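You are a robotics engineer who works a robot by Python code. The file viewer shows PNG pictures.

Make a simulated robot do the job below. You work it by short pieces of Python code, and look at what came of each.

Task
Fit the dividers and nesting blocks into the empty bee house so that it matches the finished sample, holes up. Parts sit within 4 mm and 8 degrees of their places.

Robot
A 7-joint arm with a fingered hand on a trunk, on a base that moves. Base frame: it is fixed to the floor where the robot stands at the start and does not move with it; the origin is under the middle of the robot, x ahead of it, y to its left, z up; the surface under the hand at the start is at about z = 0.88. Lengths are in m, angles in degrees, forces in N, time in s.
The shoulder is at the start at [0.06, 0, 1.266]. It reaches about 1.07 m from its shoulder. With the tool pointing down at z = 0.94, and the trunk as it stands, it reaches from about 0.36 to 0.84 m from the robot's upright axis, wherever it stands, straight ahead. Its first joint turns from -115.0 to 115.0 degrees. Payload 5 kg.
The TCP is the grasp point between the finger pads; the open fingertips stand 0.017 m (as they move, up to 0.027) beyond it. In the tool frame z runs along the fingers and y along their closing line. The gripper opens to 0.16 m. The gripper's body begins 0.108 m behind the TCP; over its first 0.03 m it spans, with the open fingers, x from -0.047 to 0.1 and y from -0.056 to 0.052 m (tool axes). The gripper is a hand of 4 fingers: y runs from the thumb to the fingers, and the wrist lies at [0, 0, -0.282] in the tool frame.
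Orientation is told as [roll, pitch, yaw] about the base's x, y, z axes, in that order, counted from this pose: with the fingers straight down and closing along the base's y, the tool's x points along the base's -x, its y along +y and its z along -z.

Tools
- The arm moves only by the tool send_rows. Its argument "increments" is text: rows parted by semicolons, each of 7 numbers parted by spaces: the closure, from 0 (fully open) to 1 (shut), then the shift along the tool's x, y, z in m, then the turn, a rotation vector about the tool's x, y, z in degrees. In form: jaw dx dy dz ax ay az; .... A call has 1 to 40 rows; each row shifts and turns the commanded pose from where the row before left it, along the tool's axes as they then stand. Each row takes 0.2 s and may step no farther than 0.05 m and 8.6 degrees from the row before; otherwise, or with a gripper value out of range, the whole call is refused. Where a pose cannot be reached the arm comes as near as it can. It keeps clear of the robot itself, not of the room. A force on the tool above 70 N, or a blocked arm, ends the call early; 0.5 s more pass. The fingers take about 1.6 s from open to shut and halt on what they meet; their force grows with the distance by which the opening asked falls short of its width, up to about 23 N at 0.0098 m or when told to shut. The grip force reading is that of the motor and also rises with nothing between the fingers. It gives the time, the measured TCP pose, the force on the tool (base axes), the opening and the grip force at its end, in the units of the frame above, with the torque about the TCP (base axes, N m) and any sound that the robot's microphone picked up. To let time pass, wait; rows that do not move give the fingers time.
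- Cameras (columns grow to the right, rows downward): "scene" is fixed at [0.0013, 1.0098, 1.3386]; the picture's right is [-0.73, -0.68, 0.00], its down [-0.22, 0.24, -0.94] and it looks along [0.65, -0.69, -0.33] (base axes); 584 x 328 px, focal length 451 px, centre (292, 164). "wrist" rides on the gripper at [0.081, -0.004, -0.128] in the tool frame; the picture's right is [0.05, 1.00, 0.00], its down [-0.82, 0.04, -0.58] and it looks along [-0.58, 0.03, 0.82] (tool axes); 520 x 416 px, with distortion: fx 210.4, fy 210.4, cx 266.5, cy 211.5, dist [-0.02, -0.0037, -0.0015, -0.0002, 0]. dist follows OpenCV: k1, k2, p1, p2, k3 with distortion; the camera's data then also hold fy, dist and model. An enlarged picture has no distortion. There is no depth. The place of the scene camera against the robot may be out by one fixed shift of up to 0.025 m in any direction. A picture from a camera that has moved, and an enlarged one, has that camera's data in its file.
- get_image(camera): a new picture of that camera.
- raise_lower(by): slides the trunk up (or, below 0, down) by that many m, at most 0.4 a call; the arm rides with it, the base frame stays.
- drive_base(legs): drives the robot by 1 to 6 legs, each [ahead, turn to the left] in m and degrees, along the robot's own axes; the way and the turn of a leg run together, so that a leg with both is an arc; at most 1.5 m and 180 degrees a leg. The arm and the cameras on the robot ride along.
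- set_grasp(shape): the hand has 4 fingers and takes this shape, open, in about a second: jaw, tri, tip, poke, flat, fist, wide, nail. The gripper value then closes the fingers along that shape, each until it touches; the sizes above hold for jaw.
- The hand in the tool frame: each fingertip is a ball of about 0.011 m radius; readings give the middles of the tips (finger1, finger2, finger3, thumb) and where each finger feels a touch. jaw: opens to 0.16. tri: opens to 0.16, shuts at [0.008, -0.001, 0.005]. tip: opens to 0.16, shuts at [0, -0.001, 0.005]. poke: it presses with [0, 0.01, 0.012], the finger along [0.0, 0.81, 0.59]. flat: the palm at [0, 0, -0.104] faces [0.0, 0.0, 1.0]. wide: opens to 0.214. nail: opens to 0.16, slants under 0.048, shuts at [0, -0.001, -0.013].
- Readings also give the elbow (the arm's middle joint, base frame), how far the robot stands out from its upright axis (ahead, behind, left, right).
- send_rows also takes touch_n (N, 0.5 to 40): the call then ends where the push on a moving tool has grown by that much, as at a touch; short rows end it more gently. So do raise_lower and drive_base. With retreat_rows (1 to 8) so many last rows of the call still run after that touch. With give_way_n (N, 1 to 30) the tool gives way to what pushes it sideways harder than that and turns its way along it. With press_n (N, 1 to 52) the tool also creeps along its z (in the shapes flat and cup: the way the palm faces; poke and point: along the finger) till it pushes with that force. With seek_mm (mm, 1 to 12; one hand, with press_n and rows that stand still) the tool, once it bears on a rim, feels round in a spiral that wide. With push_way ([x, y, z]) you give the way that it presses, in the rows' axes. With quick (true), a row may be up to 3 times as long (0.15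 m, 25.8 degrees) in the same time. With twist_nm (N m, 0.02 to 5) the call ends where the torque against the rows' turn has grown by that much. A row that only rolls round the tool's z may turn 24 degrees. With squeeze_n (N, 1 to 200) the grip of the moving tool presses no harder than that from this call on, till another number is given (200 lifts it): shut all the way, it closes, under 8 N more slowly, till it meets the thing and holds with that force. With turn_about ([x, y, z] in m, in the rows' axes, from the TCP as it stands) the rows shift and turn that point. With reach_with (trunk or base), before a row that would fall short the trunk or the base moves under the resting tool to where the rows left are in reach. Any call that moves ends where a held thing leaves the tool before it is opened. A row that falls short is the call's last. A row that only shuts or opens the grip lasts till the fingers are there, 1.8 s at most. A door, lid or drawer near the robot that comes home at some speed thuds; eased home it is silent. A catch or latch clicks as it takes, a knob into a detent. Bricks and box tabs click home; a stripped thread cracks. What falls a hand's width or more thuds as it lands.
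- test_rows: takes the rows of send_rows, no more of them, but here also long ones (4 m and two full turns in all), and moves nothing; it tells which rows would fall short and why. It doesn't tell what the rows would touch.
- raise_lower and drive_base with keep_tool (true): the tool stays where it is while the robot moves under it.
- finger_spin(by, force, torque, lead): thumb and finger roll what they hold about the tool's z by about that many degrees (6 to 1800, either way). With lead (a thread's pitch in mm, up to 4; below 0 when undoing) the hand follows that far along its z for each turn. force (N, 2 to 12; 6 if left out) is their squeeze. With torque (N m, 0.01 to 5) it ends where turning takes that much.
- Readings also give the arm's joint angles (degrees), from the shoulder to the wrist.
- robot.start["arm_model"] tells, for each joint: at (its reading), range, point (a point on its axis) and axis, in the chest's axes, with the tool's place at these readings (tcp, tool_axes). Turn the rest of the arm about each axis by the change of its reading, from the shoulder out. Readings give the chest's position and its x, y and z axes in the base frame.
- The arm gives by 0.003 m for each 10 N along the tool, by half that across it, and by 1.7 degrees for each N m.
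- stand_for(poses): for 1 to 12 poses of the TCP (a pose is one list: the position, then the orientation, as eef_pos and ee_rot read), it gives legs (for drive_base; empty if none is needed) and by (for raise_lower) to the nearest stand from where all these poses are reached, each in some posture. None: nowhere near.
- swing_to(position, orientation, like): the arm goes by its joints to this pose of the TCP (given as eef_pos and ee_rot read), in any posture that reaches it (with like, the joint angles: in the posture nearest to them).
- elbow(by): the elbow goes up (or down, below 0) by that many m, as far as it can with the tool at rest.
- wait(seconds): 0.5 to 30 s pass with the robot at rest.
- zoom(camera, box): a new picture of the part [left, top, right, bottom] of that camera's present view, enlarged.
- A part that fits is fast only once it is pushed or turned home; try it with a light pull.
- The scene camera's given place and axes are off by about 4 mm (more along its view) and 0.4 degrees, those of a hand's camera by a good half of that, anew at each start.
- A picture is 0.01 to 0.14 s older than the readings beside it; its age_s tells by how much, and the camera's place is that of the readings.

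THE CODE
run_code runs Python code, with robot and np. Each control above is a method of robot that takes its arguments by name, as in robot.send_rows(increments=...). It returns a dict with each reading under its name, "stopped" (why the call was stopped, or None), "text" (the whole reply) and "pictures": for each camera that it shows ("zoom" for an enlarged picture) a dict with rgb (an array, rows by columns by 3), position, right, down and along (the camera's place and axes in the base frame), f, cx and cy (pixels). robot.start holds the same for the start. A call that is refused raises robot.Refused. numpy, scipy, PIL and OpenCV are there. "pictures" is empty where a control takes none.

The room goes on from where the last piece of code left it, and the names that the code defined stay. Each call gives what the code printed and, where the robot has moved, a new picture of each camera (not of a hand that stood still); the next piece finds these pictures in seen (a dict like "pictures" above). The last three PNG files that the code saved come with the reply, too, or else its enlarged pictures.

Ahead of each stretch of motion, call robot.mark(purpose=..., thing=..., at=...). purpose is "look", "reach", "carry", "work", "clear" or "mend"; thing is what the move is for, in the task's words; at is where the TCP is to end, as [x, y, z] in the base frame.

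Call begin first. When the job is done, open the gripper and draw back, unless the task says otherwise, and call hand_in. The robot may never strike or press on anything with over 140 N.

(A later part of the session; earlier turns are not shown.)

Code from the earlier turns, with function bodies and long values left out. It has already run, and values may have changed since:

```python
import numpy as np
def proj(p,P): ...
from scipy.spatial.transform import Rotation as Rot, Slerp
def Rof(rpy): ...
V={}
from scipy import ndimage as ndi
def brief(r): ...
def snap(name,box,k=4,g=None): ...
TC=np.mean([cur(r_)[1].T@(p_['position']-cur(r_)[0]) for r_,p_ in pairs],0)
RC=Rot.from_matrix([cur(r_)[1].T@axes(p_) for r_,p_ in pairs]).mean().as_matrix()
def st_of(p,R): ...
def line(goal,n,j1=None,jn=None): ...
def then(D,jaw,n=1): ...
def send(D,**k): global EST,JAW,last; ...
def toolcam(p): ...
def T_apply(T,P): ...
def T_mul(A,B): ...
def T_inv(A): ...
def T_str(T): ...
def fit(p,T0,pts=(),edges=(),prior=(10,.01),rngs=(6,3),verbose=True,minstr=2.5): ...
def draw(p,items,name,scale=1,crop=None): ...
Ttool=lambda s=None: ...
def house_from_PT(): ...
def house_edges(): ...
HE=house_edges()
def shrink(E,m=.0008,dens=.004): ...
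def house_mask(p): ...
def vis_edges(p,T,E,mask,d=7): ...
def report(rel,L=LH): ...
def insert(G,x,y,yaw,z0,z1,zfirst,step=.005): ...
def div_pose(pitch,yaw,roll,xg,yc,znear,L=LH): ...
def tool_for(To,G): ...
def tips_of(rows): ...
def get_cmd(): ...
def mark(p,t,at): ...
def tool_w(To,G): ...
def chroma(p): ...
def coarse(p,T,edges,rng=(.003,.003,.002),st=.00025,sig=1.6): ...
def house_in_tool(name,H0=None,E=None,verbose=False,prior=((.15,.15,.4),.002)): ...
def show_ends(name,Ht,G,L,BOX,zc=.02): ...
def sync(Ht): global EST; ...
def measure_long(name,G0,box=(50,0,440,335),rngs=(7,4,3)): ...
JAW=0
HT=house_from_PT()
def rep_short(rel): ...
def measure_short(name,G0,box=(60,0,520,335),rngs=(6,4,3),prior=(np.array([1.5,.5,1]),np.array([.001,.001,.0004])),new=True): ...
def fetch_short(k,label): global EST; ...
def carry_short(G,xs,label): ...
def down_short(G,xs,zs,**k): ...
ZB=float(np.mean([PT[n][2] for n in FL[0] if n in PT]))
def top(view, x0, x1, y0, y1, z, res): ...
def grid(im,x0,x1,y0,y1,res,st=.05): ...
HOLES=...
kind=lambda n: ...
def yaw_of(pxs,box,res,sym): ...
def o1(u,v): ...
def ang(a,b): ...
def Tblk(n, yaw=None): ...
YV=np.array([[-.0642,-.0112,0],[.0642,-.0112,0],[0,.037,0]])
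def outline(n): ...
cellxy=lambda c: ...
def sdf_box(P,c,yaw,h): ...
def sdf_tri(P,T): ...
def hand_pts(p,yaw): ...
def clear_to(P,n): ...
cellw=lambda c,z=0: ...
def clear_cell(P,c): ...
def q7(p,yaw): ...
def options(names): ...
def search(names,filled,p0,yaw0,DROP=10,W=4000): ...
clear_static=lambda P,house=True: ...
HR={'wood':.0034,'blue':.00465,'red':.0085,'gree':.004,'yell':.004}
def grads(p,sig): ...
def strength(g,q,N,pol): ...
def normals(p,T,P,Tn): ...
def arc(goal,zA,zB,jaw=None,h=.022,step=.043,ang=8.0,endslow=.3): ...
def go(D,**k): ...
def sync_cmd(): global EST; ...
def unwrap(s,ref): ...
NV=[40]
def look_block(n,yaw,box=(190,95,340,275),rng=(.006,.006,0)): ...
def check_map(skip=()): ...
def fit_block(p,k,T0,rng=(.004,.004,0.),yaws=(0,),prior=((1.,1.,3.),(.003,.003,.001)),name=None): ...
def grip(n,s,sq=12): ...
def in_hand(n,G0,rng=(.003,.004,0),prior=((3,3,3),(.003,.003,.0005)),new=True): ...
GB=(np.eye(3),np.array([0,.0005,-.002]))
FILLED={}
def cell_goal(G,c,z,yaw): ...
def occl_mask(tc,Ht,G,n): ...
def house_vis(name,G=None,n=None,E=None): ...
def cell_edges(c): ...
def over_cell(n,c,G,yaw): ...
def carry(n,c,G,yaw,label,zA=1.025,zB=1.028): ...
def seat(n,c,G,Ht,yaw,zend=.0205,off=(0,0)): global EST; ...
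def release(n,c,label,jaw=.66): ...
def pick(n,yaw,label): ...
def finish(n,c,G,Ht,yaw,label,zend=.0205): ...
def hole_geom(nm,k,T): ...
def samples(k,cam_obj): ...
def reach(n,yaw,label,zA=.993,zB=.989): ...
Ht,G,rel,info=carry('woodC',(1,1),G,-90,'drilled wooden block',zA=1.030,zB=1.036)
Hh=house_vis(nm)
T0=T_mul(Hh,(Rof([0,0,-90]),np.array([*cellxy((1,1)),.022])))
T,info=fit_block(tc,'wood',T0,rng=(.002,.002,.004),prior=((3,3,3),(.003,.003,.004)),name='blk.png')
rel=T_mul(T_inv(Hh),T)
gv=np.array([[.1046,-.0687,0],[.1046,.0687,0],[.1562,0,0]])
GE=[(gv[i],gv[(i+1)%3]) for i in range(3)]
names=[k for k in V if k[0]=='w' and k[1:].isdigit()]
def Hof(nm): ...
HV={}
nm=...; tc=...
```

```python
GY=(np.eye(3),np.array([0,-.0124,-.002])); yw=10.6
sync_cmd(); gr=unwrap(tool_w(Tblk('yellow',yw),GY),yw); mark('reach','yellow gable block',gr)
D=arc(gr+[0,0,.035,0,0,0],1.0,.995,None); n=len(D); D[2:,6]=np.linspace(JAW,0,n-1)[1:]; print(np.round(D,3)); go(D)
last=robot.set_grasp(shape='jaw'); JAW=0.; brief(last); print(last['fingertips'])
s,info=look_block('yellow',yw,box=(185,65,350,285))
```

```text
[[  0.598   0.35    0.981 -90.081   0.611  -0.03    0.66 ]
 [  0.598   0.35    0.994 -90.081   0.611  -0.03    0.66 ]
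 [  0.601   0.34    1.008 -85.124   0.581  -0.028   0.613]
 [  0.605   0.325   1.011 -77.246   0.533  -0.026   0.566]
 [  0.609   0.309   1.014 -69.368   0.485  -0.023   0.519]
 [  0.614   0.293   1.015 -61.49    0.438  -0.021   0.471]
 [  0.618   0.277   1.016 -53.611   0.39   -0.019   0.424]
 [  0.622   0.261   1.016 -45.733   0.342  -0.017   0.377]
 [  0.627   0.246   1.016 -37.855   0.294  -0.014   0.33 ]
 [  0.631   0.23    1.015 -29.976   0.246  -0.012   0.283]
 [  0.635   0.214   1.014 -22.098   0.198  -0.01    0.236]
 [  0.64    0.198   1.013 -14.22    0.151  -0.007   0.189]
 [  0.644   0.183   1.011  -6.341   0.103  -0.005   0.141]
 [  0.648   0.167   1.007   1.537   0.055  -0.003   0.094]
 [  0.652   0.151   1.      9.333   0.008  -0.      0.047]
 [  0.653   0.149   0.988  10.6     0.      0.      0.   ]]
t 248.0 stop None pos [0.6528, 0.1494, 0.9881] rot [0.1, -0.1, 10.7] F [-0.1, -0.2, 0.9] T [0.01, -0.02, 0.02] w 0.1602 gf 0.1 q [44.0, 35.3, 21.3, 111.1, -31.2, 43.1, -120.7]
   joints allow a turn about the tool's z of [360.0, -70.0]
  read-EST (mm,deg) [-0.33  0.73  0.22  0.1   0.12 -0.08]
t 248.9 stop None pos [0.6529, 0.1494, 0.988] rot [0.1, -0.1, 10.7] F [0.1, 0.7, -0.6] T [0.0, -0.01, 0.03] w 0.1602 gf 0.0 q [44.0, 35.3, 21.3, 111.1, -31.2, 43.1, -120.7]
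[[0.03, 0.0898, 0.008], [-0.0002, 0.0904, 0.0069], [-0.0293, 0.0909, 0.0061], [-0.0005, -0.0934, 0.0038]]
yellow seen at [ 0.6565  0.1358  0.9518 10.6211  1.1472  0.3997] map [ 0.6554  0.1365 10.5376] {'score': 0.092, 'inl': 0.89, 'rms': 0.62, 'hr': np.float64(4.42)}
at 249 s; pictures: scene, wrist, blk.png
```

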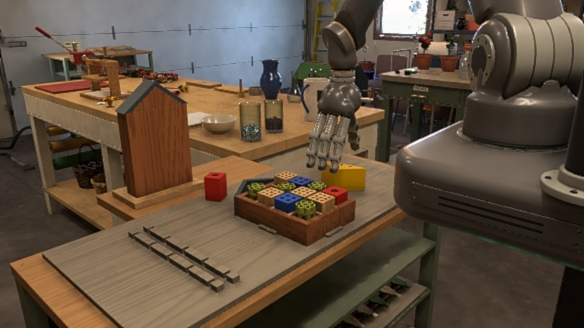

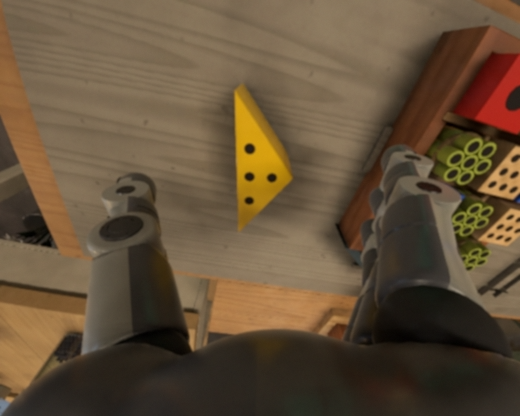

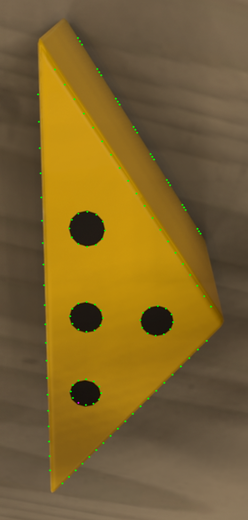

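```python
nmY='w%d'%NV[0]; tcY=toolcam(V[nmY]); TtY=Ttool()
T0=T_mul(T_inv(TtY),Tblk('yellow',10.6))
EY=[(YV[i],YV[(i+1)%3]) for i in range(3)]; EYb=[(a+[0,0,.062],b+[0,0,.062]) for a,b in EY]
_=draw(tcY,[(T0,EY,(0,255,0)),(T0,EYb,(0,200,255))],'y1.png',1.0)
# hole centres
def holes_px(p,q0,r=40):
    im=p['rgb'].astype(float).max(2); out=[]
    for q in q0:
        x0,y0=np.round(q).astype(int); w=im[y0-r:y0+r,x0-r:x0+r]; th=(np.percentile(w,3)+np.percentile(w,90))/2; lab,n=ndi.label(w<th)
        cs=ndi.center_of_mass(w<th,lab,range(1,n+1)); ar=ndi.sum(w<th,lab,range(1,n+1)); i=int(np.argmin([np.hypot(c[0]-r,c[1]-r)+(1e3 if a<30 else 0) for c,a in zip(cs,ar)]))
        out.append([cs[i][1]+x0-r,cs[i][0]+y0-r])
    return np.array(out)
def back(p,q,T,z=0):
    d=p['along']+np.outer((q[:,0]-p['cx'])/p['f'],p['right'])+np.outer((q[:,1]-p['cy'])/p['f'],p['down'])
    o=T_apply(T_inv(T),p['position'])[0]; d=d@T[0]; return o+d*((z-o[2])/d[:,2])[:,None]
hq=holes_px(tcY,proj(tcY,T_apply(T0,HOLES['yell']))); print(hq); print(back(tcY,hq,T0)*1e3)
tc,H2=Hof('w87'); Ty=T_mul(T_mul(H2,T_inv(HT)),Tblk('yellow',10.6)); q=proj(tc,T_apply(Ty,YV)); lo=q.min(0)-260; hi=q.max(0)+80
_=draw(tc,[(Ty,EY,(0,255,0)),(Ty,EYb,(0,200,255))],'y2.png',1.3,crop=[*lo,*hi])
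hq2=holes_px(tc,proj(tc,T_apply(Ty,HOLES['yell'])),25); print(back(tc,hq2,Ty)*1e3)
```

```text
[[389.2236 817.186 ]
 [390.7678 674.7082]
 [392.4637 508.2021]
 [523.9143 681.3166]]
[[-23.3851  -0.8843   0.    ]
 [  0.4139  -0.8102   0.    ]
 [ 24.2415  -0.7502   0.    ]
 [  0.3692  18.0663   0.    ]]
w87 [1.5  0.75 0.  ] 0.10694228292599531
[[-23.8751   0.6985   0.    ]
 [  0.0802   0.5241   0.    ]
 [ 24.0127   0.3306   0.    ]
 [  0.0596  19.4307   0.    ]]
at 249 s; pictures: y1.png, y2.png
```

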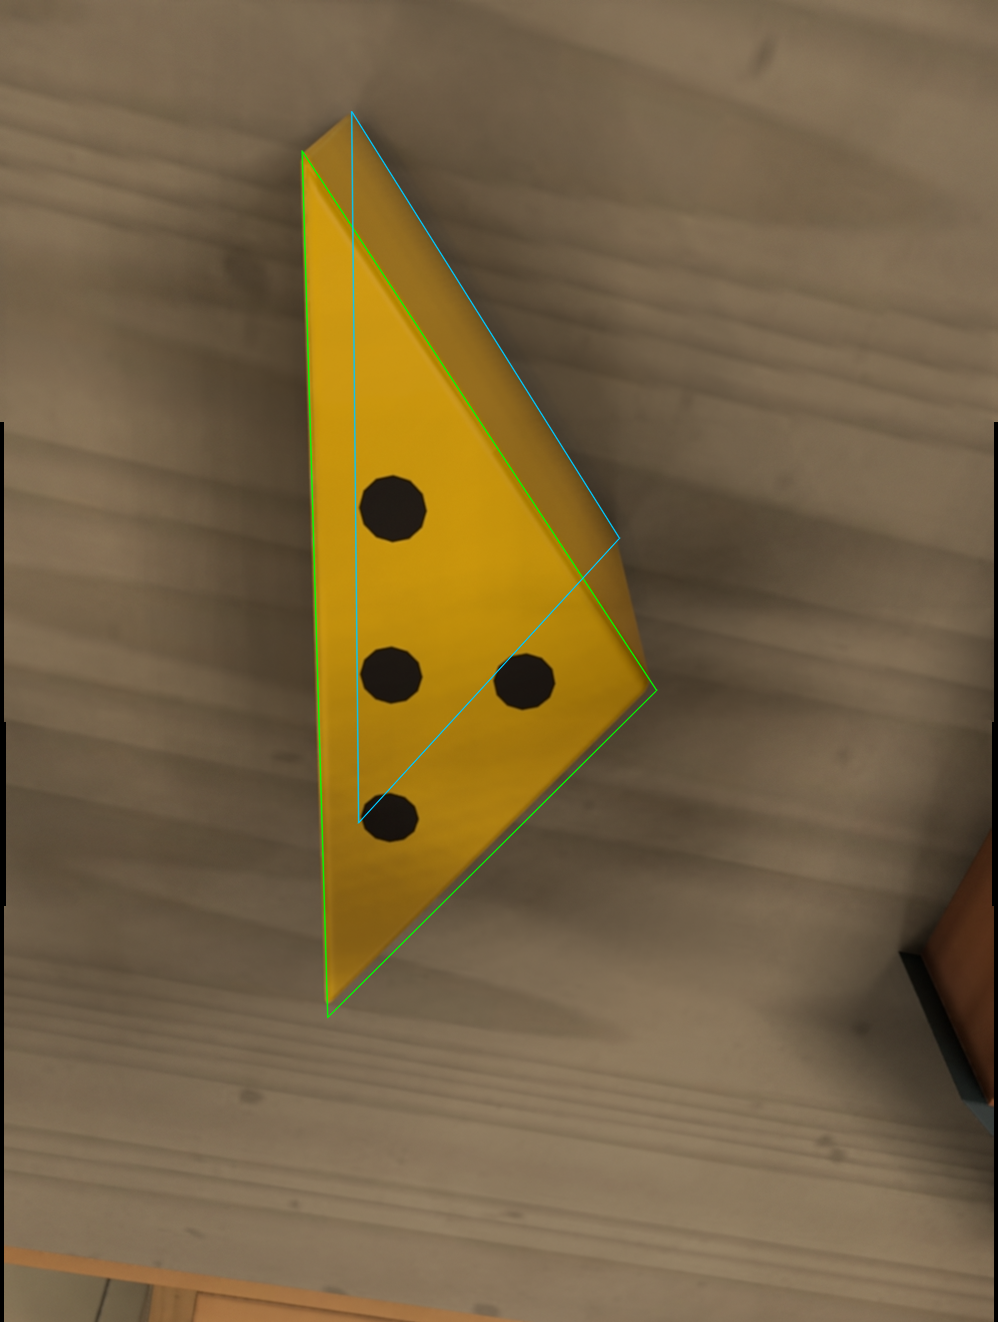

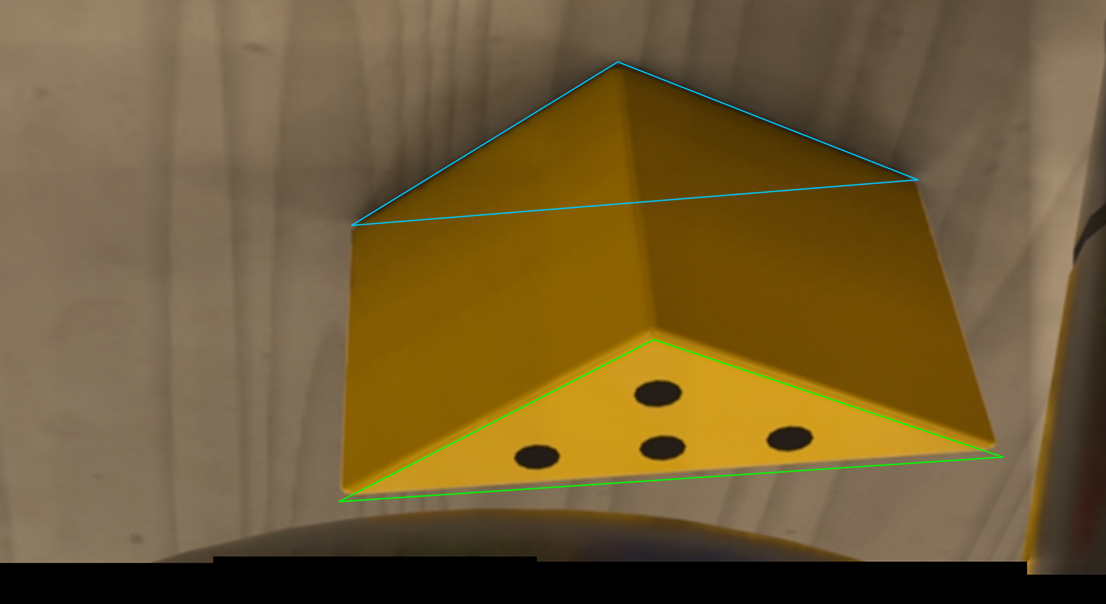

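```python
hb=back(tcY,hq,T0); ang=np.arctan2(hb[2,1]-hb[0,1],hb[2,0]-hb[0,0])
T1=T_mul(T0,(Rot.from_euler('z',ang).as_matrix(),hb[:3].mean(0))); print(np.degrees(ang), back(tcY,hq,T1)*1e3)
Tw=T_mul(TtY,T1); sY=unwrap(st_of(Tw[1],Tw[0]),10.6); print(sY)
im=tcY['rgb'].astype(float); sat=ndi.gaussian_filter((im[...,0]-im[...,2])/(im[...,0]+im[...,2]+1),1.0)
def edge_pts(p,sat,T,A,B,n=16,rg=16,lo=.12,hi=.88):
    P=np.array([A+s*(B-A) for s in np.linspace(lo,hi,n)]); q,N=normals(p,T,P,np.tile((B-A)/np.linalg.norm(B-A),(n,1)))
    s=np.arange(-rg,rg+.01,.25); pts=q[None]+s[:,None,None]*N[None]; v=ndi.map_coordinates(sat,[pts[...,1],pts[...,0]],order=1)
    i=np.abs(np.gradient(v,axis=0)).argmax(0); return q+s[i][:,None]*N
Z=np.array([0,0,1.])
for lab,A,B,z in(('base top',YV[0],YV[1],.001),('far slant top',YV[0],YV[2],.001),('near slant bottom',YV[1],YV[2],.061)):
    q=edge_pts(tcY,sat,T1,A+z*Z,B+z*Z); b=back(tcY,q,T1,z); c=np.polyfit(b[:,0],b[:,1],1); print(lab,'slope',c[0].round(4),'y0 mm',(c[1]*1e3).round(2),'rms',(np.std(b[:,1]-np.polyval(c,b[:,0]))*1e3).round(2))
# the other view
tc,H2=Hof('w87'); T2=T_mul(Ty,(Rot.from_euler('z',np.arctan2(*(back(tc,hq2,Ty)[2]-back(tc,hq2,Ty)[0])[1::-1])).as_matrix(),back(tc,hq2,Ty)[:3].mean(0)))
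im2=tc['rgb'].astype(float); sat2=ndi.gaussian_filter((im2[...,0]-im2[...,2])/(im2[...,0]+im2[...,2]+1),1.0)
for lab,A,B,z in(('base top',YV[0],YV[1],.0005),('slant0 bottom',YV[0],YV[2],.061),('slant1 bottom',YV[1],YV[2],.061)):
    q=edge_pts(tc,sat2,T2,A+z*Z,B+z*Z); b=back(tc,q,T2,z); c=np.polyfit(b[:,0],b[:,1],1); print(lab,'slope',c[0].round(4),'y0 mm',(c[1]*1e3).round(2),'rms',(np.std(b[:,1]-np.polyval(c,b[:,0]))*1e3).round(2))
for i in(0,1):
    q=edge_pts(tc,sat2,T2,YV[i],YV[i]+.062*Z); d=tc['along']+np.outer((q[:,0]-tc['cx'])/tc['f'],tc['right'])+np.outer((q[:,1]-tc['cy'])/tc['f'],tc['down'])
    o=T_apply(T_inv(T2),tc['position'])[0]; d=d@T2[0]; b=o+d*((-.0105-o[1])/d[:,1])[:,None]; print('corner',i,(b[[0,5,10,15]]*1e3).round(1))
```

```text
0.1612525272681356 [[-23.8087  -0.0024   0.    ]
 [ -0.0095   0.0047   0.    ]
 [ 23.8182  -0.0024   0.    ]
 [ -0.0011  18.8813   0.    ]]
[ 0.6551  0.1356  0.9549 10.4387  0.      0.    ]
base top slope -0.0009 y0 mm -10.63 rms 0.09
far slant top slope 0.7531 y0 mm 37.06 rms 0.03
near slant bottom slope -0.7544 y0 mm 37.65 rms 0.03
Traceback (most recent call last):
  File "code97", line 13, in <module>
    tc,H2=Hof('w87'); T2=T_mul(Ty,(Rot.from_euler('z',np.arctan2(*(back(tc,hq2,Ty)[2]-back(tc,hq2,Ty)[0])[1::-1])).as_matrix(),back(tc,hq2,Ty)[:3].mean(0)))
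          ~~~^^^^^^^
  File "code94", line 7, in Hof
    H2=fit(tc,H1,(),ve,prior=(np.array([.2,.2,.4]),.002),rngs=(4,3,3),verbose=False,minstr=1.5); print(nm,b*1e3,s)
  File "code25", line 21, in fit
    for P,q,nr,s in edge_pts(p,T_apply(T,e[0])[0],T_apply(T,e[1])[0],rng=rg,**k):
                    ~~~~~~~~^^^^^^^^^^^^^^^^^^^^^^^^^^^^^^^^^^^^^^^^^^^^^^^^^^^^
TypeError: edge_pts() got an unexpected keyword argument 'rng'. Did you mean 'rg'?
at 249 s; pictures: none, as the robot has not moved
```

```python
import linecache,ast,types
sil_pts=edge_pts
defs={}
for i in range(0,100):
    src=''.join(linecache.getlines('code%d'%i))
    if not src: continue
    try: tr=ast.parse(src)
    except Exception as e: continue
    for nd in tr.body:
        if isinstance(nd,ast.FunctionDef): defs.setdefault(nd.name,[]).append((i,ast.get_source_segment(src,nd)))
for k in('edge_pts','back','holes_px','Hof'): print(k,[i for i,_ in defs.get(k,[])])
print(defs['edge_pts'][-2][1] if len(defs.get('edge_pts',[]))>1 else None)
def gl(co):
    import dis
    s={i.argval for i in dis.get_instructions(co) if i.opname=='LOAD_GLOBAL'}
    for c in co.co_consts:
        if isinstance(c,types.CodeType): s|=gl(c)
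    return s
mine={'back','holes_px','Z','sat','T0','T1','T2','im','ang','hb','gv','hq','Ty','EY','EYb','Tw','tc','H2','lo','hi','names','HV','yw','gr','GY','A','B','lab','z','q','b','c','n','s','D','i','k','f','T'}
for k,f in list(globals().items()):
    if isinstance(f,types.FunctionType):
        u=gl(f.__code__)&mine
        if u: print(k,f.__code__.co_filename,u)
```

```text
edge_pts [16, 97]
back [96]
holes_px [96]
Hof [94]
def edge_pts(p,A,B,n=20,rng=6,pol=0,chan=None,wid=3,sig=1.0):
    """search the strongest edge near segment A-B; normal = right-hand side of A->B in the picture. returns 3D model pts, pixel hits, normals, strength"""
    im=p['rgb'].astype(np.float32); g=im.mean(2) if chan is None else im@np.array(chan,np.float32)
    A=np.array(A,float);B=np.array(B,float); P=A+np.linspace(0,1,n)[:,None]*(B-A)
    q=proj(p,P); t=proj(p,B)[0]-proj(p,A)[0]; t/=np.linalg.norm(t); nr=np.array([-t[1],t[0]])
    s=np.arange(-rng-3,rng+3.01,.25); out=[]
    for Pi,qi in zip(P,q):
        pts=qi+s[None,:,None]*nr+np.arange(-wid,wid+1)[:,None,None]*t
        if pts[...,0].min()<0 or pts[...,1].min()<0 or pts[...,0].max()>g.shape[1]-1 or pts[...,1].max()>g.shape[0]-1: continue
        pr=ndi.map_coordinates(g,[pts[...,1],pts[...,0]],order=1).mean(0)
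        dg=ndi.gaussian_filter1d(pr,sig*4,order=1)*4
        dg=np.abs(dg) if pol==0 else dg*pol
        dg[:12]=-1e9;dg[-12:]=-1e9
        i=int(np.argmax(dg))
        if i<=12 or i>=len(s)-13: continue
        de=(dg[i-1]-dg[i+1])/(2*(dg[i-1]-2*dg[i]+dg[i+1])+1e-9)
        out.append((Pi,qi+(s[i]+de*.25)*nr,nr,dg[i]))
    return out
at 249 s; pictures: none, as the robot has not moved
```

```python
exec(defs['edge_pts'][0][1])
tc,H2=HV.get('w87') or Hof('w87'); b2=back(tc,hq2,Ty); T2=T_mul(Ty,(Rot.from_euler('z',np.arctan2(*(b2[2]-b2[0])[1::-1])).as_matrix(),b2[:3].mean(0)))
im2=tc['rgb'].astype(float); sat2=ndi.gaussian_filter((im2[...,0]-im2[...,2])/(im2[...,0]+im2[...,2]+1),1.0)
for lab,A,B,z in(('base top',YV[0],YV[1],.0005),('slant0 bottom',YV[0],YV[2],.061),('slant1 bottom',YV[1],YV[2],.061)):
    q=sil_pts(tc,sat2,T2,A+z*Z,B+z*Z); b=back(tc,q,T2,z); c=np.polyfit(b[:,0],b[:,1],1); print(lab,'slope',c[0].round(4),'y0 mm',(c[1]*1e3).round(2),'rms',(np.std(b[:,1]-np.polyval(c,b[:,0]))*1e3).round(2))
for i in(0,1):
    q=sil_pts(tc,sat2,T2,YV[i],YV[i]+.062*Z); d=tc['along']+np.outer((q[:,0]-tc['cx'])/tc['f'],tc['right'])+np.outer((q[:,1]-tc['cy'])/tc['f'],tc['down'])
    o=T_apply(T_inv(T2),tc['position'])[0]; d=d@T2[0]; b=o+d*((-.0105-o[1])/d[:,1])[:,None]; print('corner',i,(b[[0,5,10,15]]*1e3).round(1))
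# vertical edges in the near view
for lab,P,ax,val in(('near corner',YV[1],1,-.0103),('apex',YV[2],0,0.)):
    q=sil_pts(tcY,sat,T1,P,P+.062*Z); d=tcY['along']+np.outer((q[:,0]-tcY['cx'])/tcY['f'],tcY['right'])+np.outer((q[:,1]-tcY['cy'])/tcY['f'],tcY['down'])
    o=T_apply(T_inv(T1),tcY['position'])[0]; d=d@T1[0]; b=o+d*((val-o[ax])/d[:,ax])[:,None]; print(lab,(b[[0,5,10,15]]*1e3).round(1))
```

```text
w87 [1.5  0.75 0.  ] 0.10694228292599531
base top slope -0.0006 y0 mm -9.08 rms 2.0
slant0 bottom slope 0.7632 y0 mm 37.26 rms 0.06
slant1 bottom slope -0.7471 y0 mm 37.2 rms 0.03
corner 0 [[-63.2 -10.5   6.9]
 [-63.2 -10.5  22.5]
 [-63.1 -10.5  38.2]
 [-63.  -10.5  53.8]]
corner 1 [[ 63.6 -10.5   7. ]
 [ 63.5 -10.5  22.7]
 [ 63.6 -10.5  38.4]
 [ 63.6 -10.5  54. ]]
near corner [[ 63.8 -10.3   4.5]
 [ 63.9 -10.3  19.8]
 [ 63.9 -10.3  34.9]
 [ 63.9 -10.3  50.5]]
apex [[ 0.  36.7  7.2]
 [ 0.  37.1 23.2]
 [ 0.  37.  38.9]
 [ 0.  37.1 54.6]]
at 249 s; pictures: none, as the robot has not moved
```

```python
YV=np.array([[-.0636,-.0106,0],[.0636,-.0106,0],[0,.0373,0]]); HOLES['yell']=np.array([[-.0238,0,0],[0,0,0],[.0238,0,0],[0,.01888,0]]); HR['yell']=.00442; GABLE=(.1169,0.)
samples_sq=samples
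def samples(k,cam_obj):
    if k!='yell': return samples_sq(k,cam_obj)
    P=[];Tn=[];pol=[]
    for c in HOLES[k]:
        for a in np.arange(12)*np.pi/6:
            P.append(c+HR[k]*np.array([np.cos(a),np.sin(a),0])); Tn.append([-np.sin(a),np.cos(a),0]); pol.append(1)
    def seg(A,B,ss):
        A,B=np.array(A,float),np.array(B,float)
        for s in ss: P.append(A+s*(B-A)); Tn.append((B-A)/np.linalg.norm(B-A)); pol.append(0)
    zz=np.array([0,0,1.])
    seg(YV[0]+.001*zz,YV[1]+.001*zz,np.r_[np.linspace(.05,.33,10),np.linspace(.65,.95,10)])
    seg([0,.0371,.001],[-.0633,-.0106,.001],np.r_[np.linspace(.15,.3,4),np.linspace(.62,.94,10)])
    seg([.0639,-.0106,.061],[0,.0376,.061],np.linspace(.06,.5,14))
    seg([.0638,-.0103,.004],[.0638,-.0103,.058],np.linspace(0,1,12))
    return np.array(P),np.array(Tn),np.array(pol)
T,info=fit_block(tcY,'yell',T0,rng=(.003,.003,0),yaws=(0,),prior=((3,3,3),(.003,.003,.003)),name='blk.png'); Tw=T_mul(TtY,T); chk=unwrap(st_of(Tw[1],Tw[0]),10.6); print(chk,sY,info)
assert info['inl']>.8 and np.abs(chk[:3]-sY[:3]).max()<.001
GY=(np.eye(3),np.array([0,-.0128,-.002]))
sync_cmd(); gr=unwrap(tool_w((Rof([0,0,sY[3]]),np.r_[sY[:2],ZB]),GY),sY[3])
D=line(gr,6); D[:,6]=[0,.12,.24,.36,.47,.55,.6]; D=then(D,1.0,2); D=then(D,1.0,5); print(np.round(D,3)); send(D,squeeze_n=12); print(last['fingertips'])
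NV[0]+=1; snap('w%d'%NV[0],[185,65,350,295],6); G,info=in_hand('yellow',GY,new=False)
```

```text
[ 0.6553  0.1356  0.9547 10.613   0.1101  0.1978] [ 0.6551  0.1356  0.9549 10.4387  0.      0.    ] {'score': 0.121, 'inl': 1.0, 'rms': 0.25, 'hr': np.float64(4.36)}
[[ 0.653  0.149  0.988 10.626 -0.019 -0.004  0.   ]
 [ 0.653  0.149  0.985 10.609 -0.017 -0.003  0.12 ]
 [ 0.653  0.148  0.978 10.575 -0.014 -0.003  0.24 ]
 [ 0.653  0.148  0.97  10.533 -0.009 -0.002  0.36 ]
 [ 0.653  0.148  0.962 10.49  -0.005 -0.001  0.47 ]
 [ 0.653  0.148  0.956 10.456 -0.002 -0.     0.55 ]
 [ 0.653  0.148  0.953 10.439  0.     0.     0.6  ]
 [ 0.653  0.148  0.953 10.439  0.     0.     1.   ]
 [ 0.653  0.148  0.953 10.439  0.     0.     1.   ]
 [ 0.653  0.148  0.953 10.439  0.     0.     1.   ]
 [ 0.653  0.148  0.953 10.439  0.     0.     1.   ]
 [ 0.653  0.148  0.953 10.439  0.     0.     1.   ]
 [ 0.653  0.148  0.953 10.439  0.     0.     1.   ]
 [ 0.653  0.148  0.953 10.439  0.     0.     1.   ]]
t 253.5 stop None pos [0.654, 0.1489, 0.9524] rot [0.1, -0.1, 10.7] F [-0.8, 0.4, -0.7] T [0.03, 0.02, 0.01] w 0.0329 gf 8.1 q [42.7, 39.3, 19.6, 110.7, -32.2, 38.9, -118.0]
   mean force [0.06, 0.0, 0.13]
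   touch [[0.0252, 0.0076, 0.0056], [0.0007, 0.0253, 0.006], [-0.0246, 0.0059, 0.0059], [-0.0001, -0.0233, 0.0042]]
   joints allow a turn about the tool's z of [360.0, -70.0]
  read-EST (mm,deg) [ 1.18  0.71 -0.48  0.26  0.12 -0.08]
[[0.0295, 0.015, 0.0057], [0.0003, 0.0346, 0.0057], [-0.03, 0.013, 0.0062], [0.0002, -0.0337, 0.0041]]
G pos mm [  1.12 -11.63  -2.16] rot deg [ 0.43 -0.25 -0.02] {'score': 0.116, 'inl': 0.99, 'rms': 0.25, 'hr': np.float64(4.38)}
at 254 s; pictures: scene, wrist, blk.png, held.png
```

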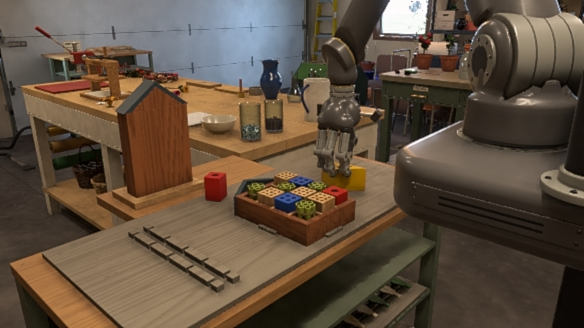

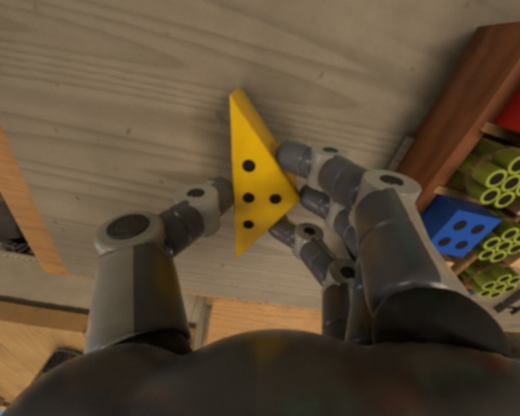

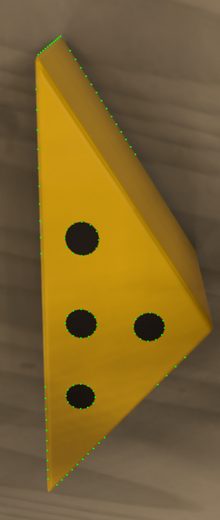

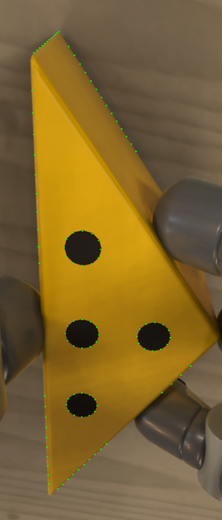

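```python
Ht,G,rel,info=carry('yellow','gable',G,-90,'yellow gable block',zA=1.025,zB=1.038)
print(last['fingertips'])
print('corners at the bottom',(T_apply(rel,YV+[0,0,.062])*1e3).round(1))
```

```text
18 rows
t 257.6 stop None pos [0.7492, 0.3493, 1.0045] rot [0.5, 0.2, -89.7] F [-0.8, 0.2, -1.0] T [0.01, -0.02, 0.0] w 0.0321 gf 12.1 q [6.8, 36.6, 5.0, 101.6, -16.8, 48.3, -11.4]
   touch [[0.0243, 0.0082, 0.0059], [0.0007, 0.0265, 0.0059], [-0.0248, 0.0058, 0.0057], [-0.0001, -0.0226, 0.0035]]
   joints allow a turn about the tool's z of [270.0, -190.0]
  read-EST (mm,deg) [-0.28 -0.29 -1.58  0.19 -0.05 -0.07]
G pos mm [  1.07 -11.49  -2.05] rot deg [ 0.6  -0.45 -0.06] {'score': 0.132, 'inl': 0.93, 'rms': 0.42, 'hr': np.float64(4.38)}
 house: coarse [ 0.25 -1.    0.5 ] 0.092 pts 69 fine pos mm [0.66 0.15 0.69] rot deg [ 0.   -0.06  0.01]
 top [-0.69  0.79 66.07] bottom [-0.95  0.56  4.07] ypr [ 0.03 -0.21  0.23]
 tool-cmd [-0.84  0.83 -1.33 -0.01 -0.    0.06]
[[0.0295, 0.015, 0.0057], [0.0003, 0.0346, 0.0057], [-0.03, 0.013, 0.0062], [0.0002, -0.0337, 0.0041]]
corners at the bottom [[105.4 -63.    4.3]
 [105.3  64.2   3.9]
 [153.3   0.6   3.9]]
at 258 s; pictures: scene, wrist, held.png, over.png
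```

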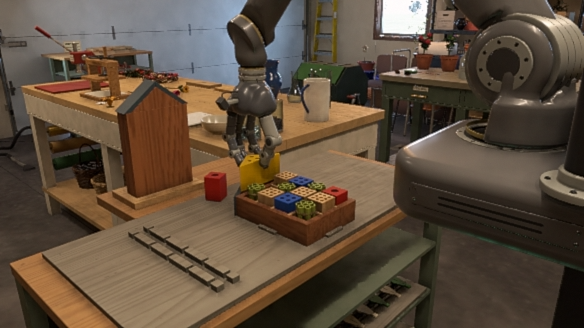

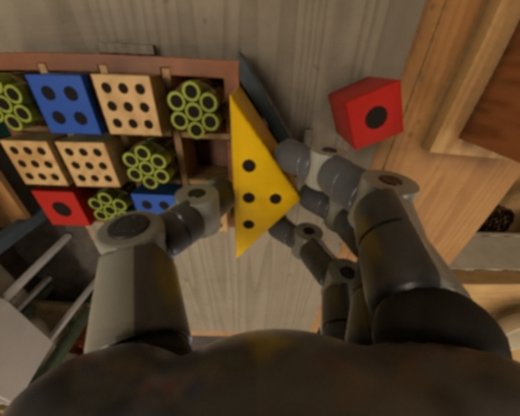

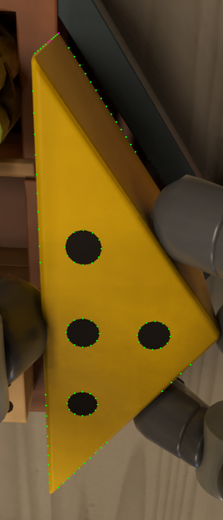

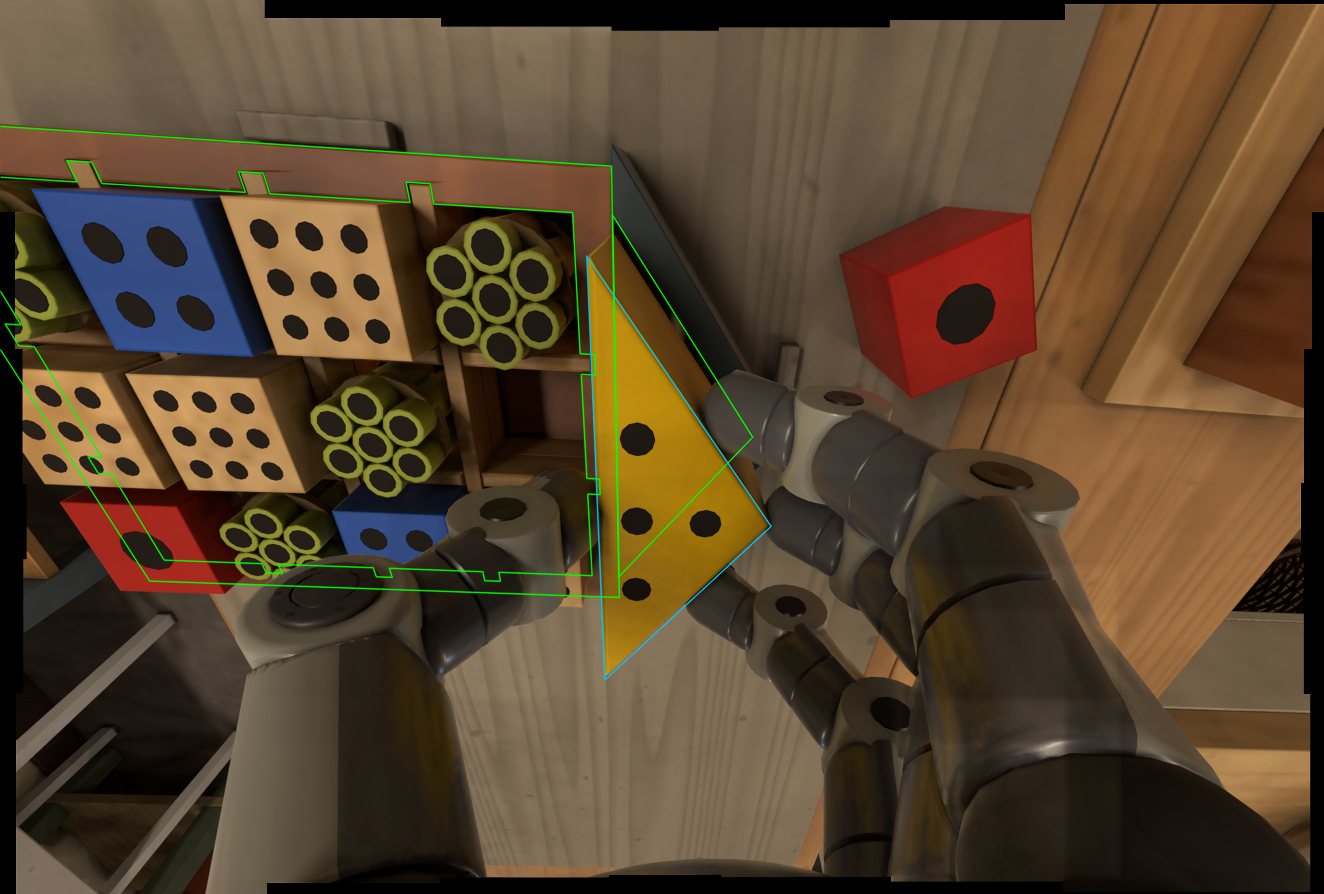

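```python
z=seat('yellow','gable',G,Ht,-90,.0205)
NV[0]+=1; snap('w%d'%NV[0],[185,65,350,295],6); G2,info=in_hand('yellow',G,rng=(.002,.002,0),new=False); d=T_mul(T_inv(G),G2)
ok=z<.0245 and info['inl']>.6 and np.linalg.norm(d[1])<.002 and np.degrees(Rot.from_matrix(d[0]).magnitude())<2.5
print(' shift in hand',T_str(d),'ok',ok); assert ok,'not seated'
release('yellow','gable','yellow gable block',jaw=.58); print(last['fingertips'])
```

```text
t 260.2 stop None pos [0.7501, 0.3493, 0.9611] rot [0.5, 0.4, -90.0] F [0.0, -0.3, -1.2] T [0.03, 0.01, -0.01] w 0.0321 gf 11.6 q [6.8, 41.2, 4.7, 101.5, -15.5, 42.8, -9.5]
   touch [[0.0252, 0.0081, 0.0059], [0.0014, 0.0259, 0.0065], [-0.0256, 0.0068, 0.0061], [-0.0004, -0.0229, 0.004]]
   joints allow a turn about the tool's z of [270.0, -190.0]
  read-EST (mm,deg) [ 0.76 -0.34  1.87 -0.07 -0.05  0.1 ]
 block top over the rim, mm 20.5
G pos mm [  1.26 -11.5   -2.31] rot deg [ 0.42 -0.36 -0.01] {'score': 0.115, 'inl': 0.83, 'rms': 0.48, 'hr': np.float64(4.38)}
 shift in hand pos mm [ 0.19 -0.02 -0.27] rot deg [-0.19  0.1   0.06] ok True
t 261.7 stop None pos [0.75, 0.3492, 0.9614] rot [0.6, 0.4, -90.0] F [1.4, 0.0, 0.5] T [0.03, 0.0, 0.01] w 0.0678 gf 0.0 q [6.8, 41.1, 4.7, 101.5, -15.5, 42.8, -9.5]
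   mean force [0.03, 0.02, -0.22]
   joints allow a turn about the tool's z of [270.0, -190.0]
  read-EST (mm,deg) [ 0.66 -0.44  2.17 -0.07 -0.05  0.  ]
[[0.0299, 0.0445, 0.0059], [0.0006, 0.0448, 0.0062], [-0.0299, 0.0443, 0.0055], [-0.0005, -0.047, 0.0043]]
at 262 s; pictures: scene, wrist, held.png
```

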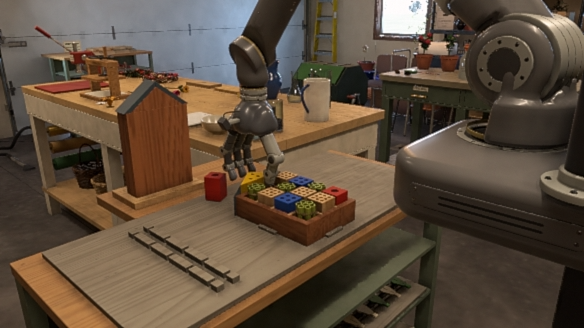

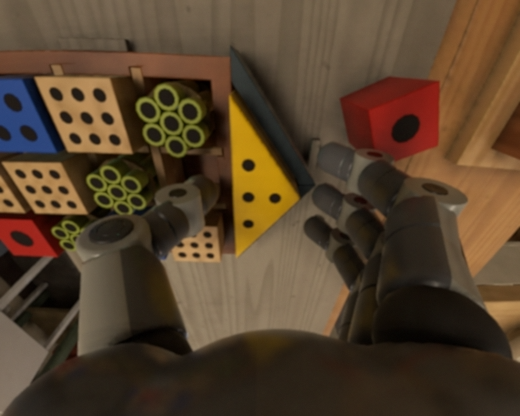

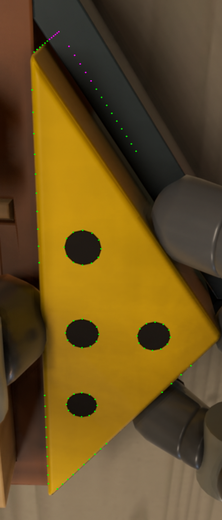

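```python
yw=26.8
sync_cmd(); gr=unwrap(tool_w(Tblk('redB',yw),GB),yw); mark('reach','red block',gr)
D=arc(gr+[0,0,.035,0,0,0],.997,.995,None); n=len(D); D[3:,6]=np.linspace(JAW,0,n-2)[1:]
xm=max((d[:3]+np.array([[sx*.05,sy*(.08*(1-d[6])+.045),0] for sx in(-1,1) for sy in(-1,1)]+[[.11,0,0]])@Rof([0,0,d[3]]).T)[:,0].max() for d in D); print(np.round(D[:5],3),'max x',xm); assert xm<.945
go(D)
last=robot.set_grasp(shape='tip'); JAW=0.; brief(last); print(last['fingertips'])
s,info=look_block('redB',yw)
```

```text
[[  0.75    0.349   0.961 -89.936   0.464  -0.682   0.58 ]
 [  0.75    0.349   0.973 -89.936   0.464  -0.682   0.58 ]
 [  0.75    0.349   0.996 -89.936   0.464  -0.682   0.58 ]
 [  0.755   0.352   1.005 -82.757   0.435  -0.64    0.544]
 [  0.761   0.355   1.008 -75.053   0.405  -0.595   0.507]] max x 0.9377384188193036
t 265.8 stop None pos [0.8374, 0.3997, 0.988] rot [-0.2, 0.2, 26.8] F [0.4, -0.4, -0.1] T [0.01, -0.01, 0.01] w 0.16 gf 0.0 q [15.2, 52.0, 26.9, 81.0, -43.6, 62.5, -113.6]
   joints allow a turn about the tool's z of [360.0, -60.0]
  read-EST (mm,deg) [ 0.65 -0.2   0.12  0.   -0.27  0.09]
t 266.7 stop None pos [0.8374, 0.3996, 0.9882] rot [-0.2, 0.0, 26.7] F [0.5, -0.6, 0.1] T [-0.02, -0.02, 0.02] w 0.16 gf 0.1 q [15.3, 51.9, 26.9, 81.0, -43.5, 62.4, -113.5]
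[[0.0304, 0.1176, -0.0088], [-0.0004, 0.0916, 0.0061], [-0.0296, 0.1184, -0.0085], [0.0004, -0.0928, 0.0045]]
redB seen at [ 0.8364  0.4007  0.9545 26.5455  0.1648 -0.1355] map [ 0.8365  0.4003 26.7603] {'score': 0.094, 'inl': 0.98, 'rms': 0.51, 'hr': np.float64(8.74)}
at 267 s; pictures: scene, wrist, blk.png
```

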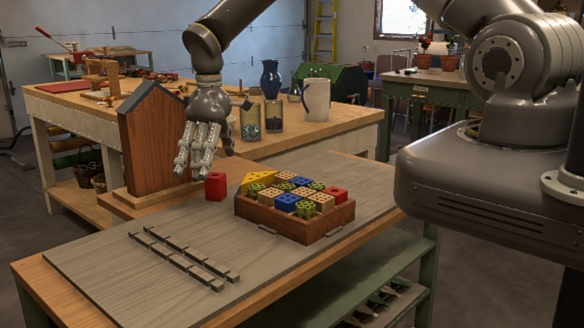

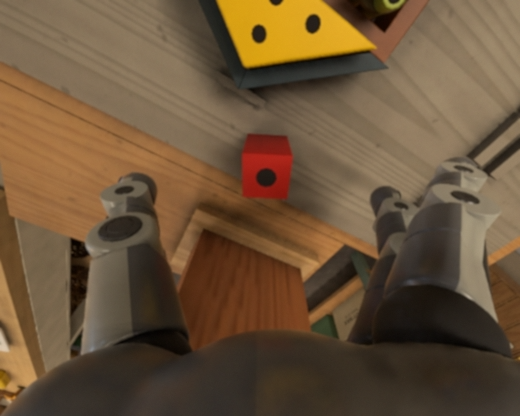

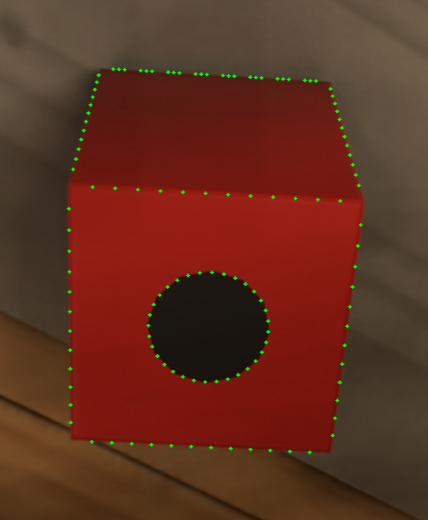

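```python
sync_cmd(); gr=unwrap(tool_w((Rof([0,0,s[3]]),np.r_[s[:2],ZB]),GB),s[3])
D=line(gr,6); D[:,6]=[0,.12,.25,.37,.49,.58,.62]; D=then(D,1.0,2); send(D,squeeze_n=12)
G,info=in_hand('redB',GB); assert info['inl']>.7 and .03<last['gripper_width']<.043
Ht,G,rel,info=carry('redB',(3,1),G,0,'red block',zA=1.032,zB=1.036)
print(last['fingertips'])
```

```text
t 270.8 stop None pos [0.8356, 0.4007, 0.9513] rot [-0.2, 0.0, 26.7] F [0.3, -0.4, 0.6] T [0.04, 0.0, 0.02] w 0.0372 gf 12.0 q [14.6, 55.0, 26.0, 81.2, -43.8, 58.7, -111.3]
   mean force [-0.22, 0.03, 0.04]
   touch [None, [-0.0002, 0.0141, 0.006], None, [0.0001, -0.0256, 0.0047]]
   joints allow a turn about the tool's z of [360.0, -70.0]
  read-EST (mm,deg) [-1.    0.43 -1.58  0.15 -0.18 -0.09]
G pos mm [-0.31 -4.66 -3.01] rot deg [ 0.19 -0.59  0.32] {'score': 0.041, 'inl': 0.52, 'rms': 0.37, 'hr': np.float64(8.59)}
Traceback (most recent call last):
  File "code104", line 3, in <module>
    G,info=in_hand('redB',GB); assert info['inl']>.7 and .03<last['gripper_width']<.043
                                      ^^^^^^^^^^^^^^^^^^^^^^^^^^^^^^^^^^^^^^^^^^^^^^^^^
AssertionError
at 271 s; pictures: scene, wrist, held.png
```

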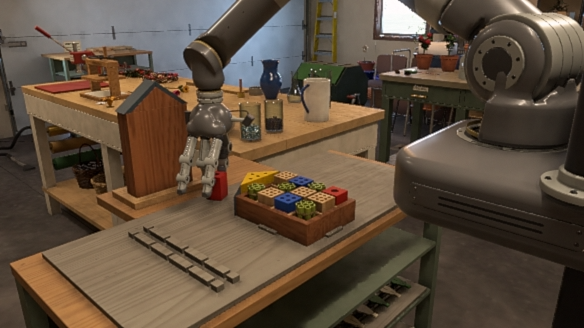

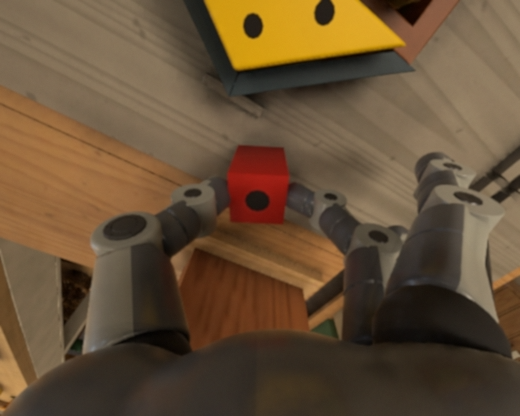

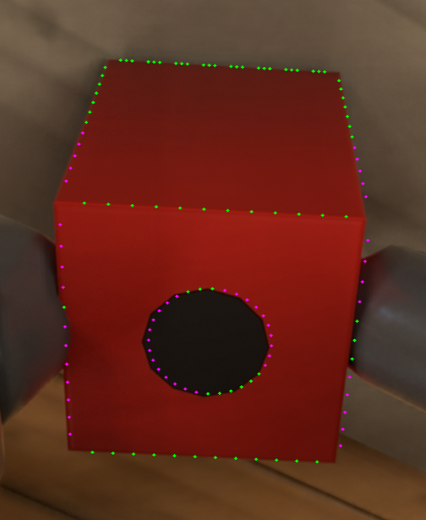

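```python
G,info=in_hand('redB',(np.eye(3),np.array([0,-.0055,-.003])),new=False); assert info['inl']>.7
sync_cmd(); g=cell_goal(G,(3,1),.0675,0); g2=cell_goal(G,(3,1),.087,0); print(g)
Ht,G,rel,info=carry('redB',(3,1),G,0,'red block',zA=1.032,zB=1.036)
print(last['fingertips'])
```

```text
G pos mm [-0.26 -5.27 -3.23] rot deg [-0.7  -0.57  0.01] {'score': 0.087, 'inl': 0.87, 'rms': 0.5, 'hr': np.float64(8.69)}
[ 0.6923  0.3558  1.0049  0.1363 -0.6965  0.5702]
9 rows
t 273.1 stop None pos [0.6933, 0.3554, 1.0052] rot [-0.9, 0.5, 0.3] F [0.3, 0.3, -0.5] T [0.02, 0.0, 0.0] w 0.0372 gf 11.6 q [21.9, 33.4, 24.4, 111.9, -34.3, 46.3, -84.7]
   touch [None, [0.0001, 0.0155, 0.0059], None, [0.001, -0.0259, 0.0045]]
   joints allow a turn about the tool's z of [360.0, -100.0]
  read-EST (mm,deg) [ 0.97 -0.4   0.32  0.16 -0.21 -0.07]
G pos mm [-0.66 -5.25 -3.16] rot deg [-0.53 -0.05 -0.04] {'score': 0.108, 'inl': 0.91, 'rms': 0.65, 'hr': np.float64(8.74)}
 house: coarse [-1.5  1.  -1. ] 0.113 pts 22 fine pos mm [ 0.    0.09 -0.22] rot deg [ 0.02  0.01 -0.15]
 top [ 1.89 -0.85 68.67] bottom [ 1.33 -1.05  6.68] ypr [ 0.2  -0.19  0.51]
 tool-cmd [ 1.48 -0.87  1.24  0.15 -0.02 -0.02]
[[0.0293, 0.0956, 0.0038], [0.0001, 0.0221, 0.006], [-0.0299, 0.0946, 0.004], [0.0002, -0.0353, 0.0035]]
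at 273 s; pictures: scene, wrist, held.png, over.png
```

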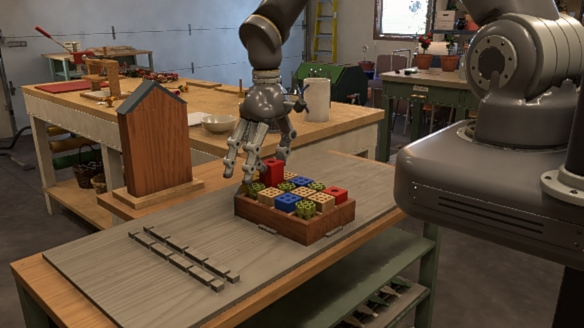

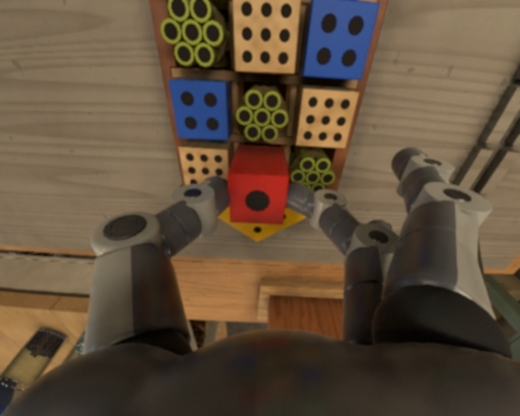

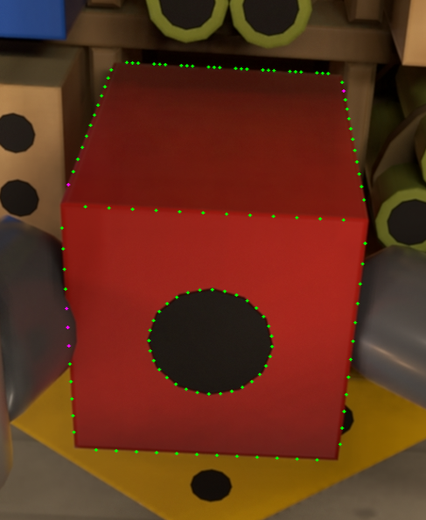

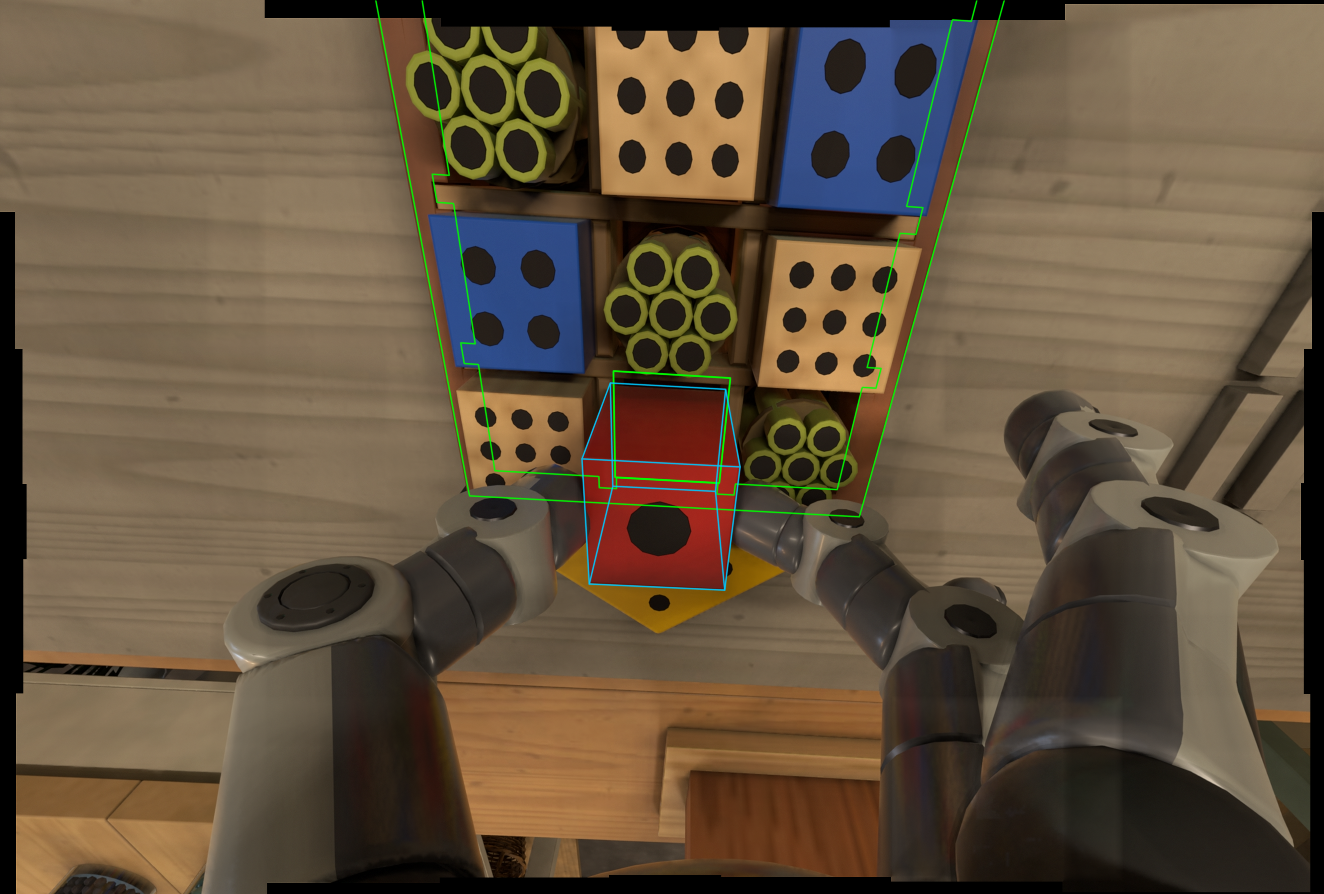

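```python
nm='w%d'%NV[0]; tc=toolcam(V[nm])
for c in[(2,0),(2,2),(1,1),(1,2),(2,1)]:
    k=kind(FILLED[c]); Tc=T_mul(Ht,(Rof([0,0,-90]),np.array([*cellxy(c),.022]))); q0=proj(tc,T_apply(Tc,HOLES[k])); m=q0[:,1]>130
    q=holes_px(tc,q0[m],60); b=back(tc,q,Ht,.022)-T_apply(T_mul(T_inv(Ht),Tc),HOLES[k][m]); print(c,k,(np.median(b,0)*1e3).round(2))
tc2=dict(tc); tc2['rgb']=(255*(tc['rgb']/255.)**.55).astype(np.uint8)
_=draw(tc2,[(Ht,HE+cell_edges((3,1))+cell_edges((2,1)),(0,255,0))],'over.png',1.0,crop=[900,330,2150,1000])
```

```text
(2, 0) blue [ 1.75 -0.05  0.  ]
(2, 2) wood [ 2.34  0.34 -0.  ]
(1, 1) wood [ 1.37 -0.62 -0.  ]
(1, 2) blue [ 1.54 -0.87 -0.  ]
(2, 1) gree [-0.14 -0.42 -0.  ]
at 273 s; pictures: over.png
```

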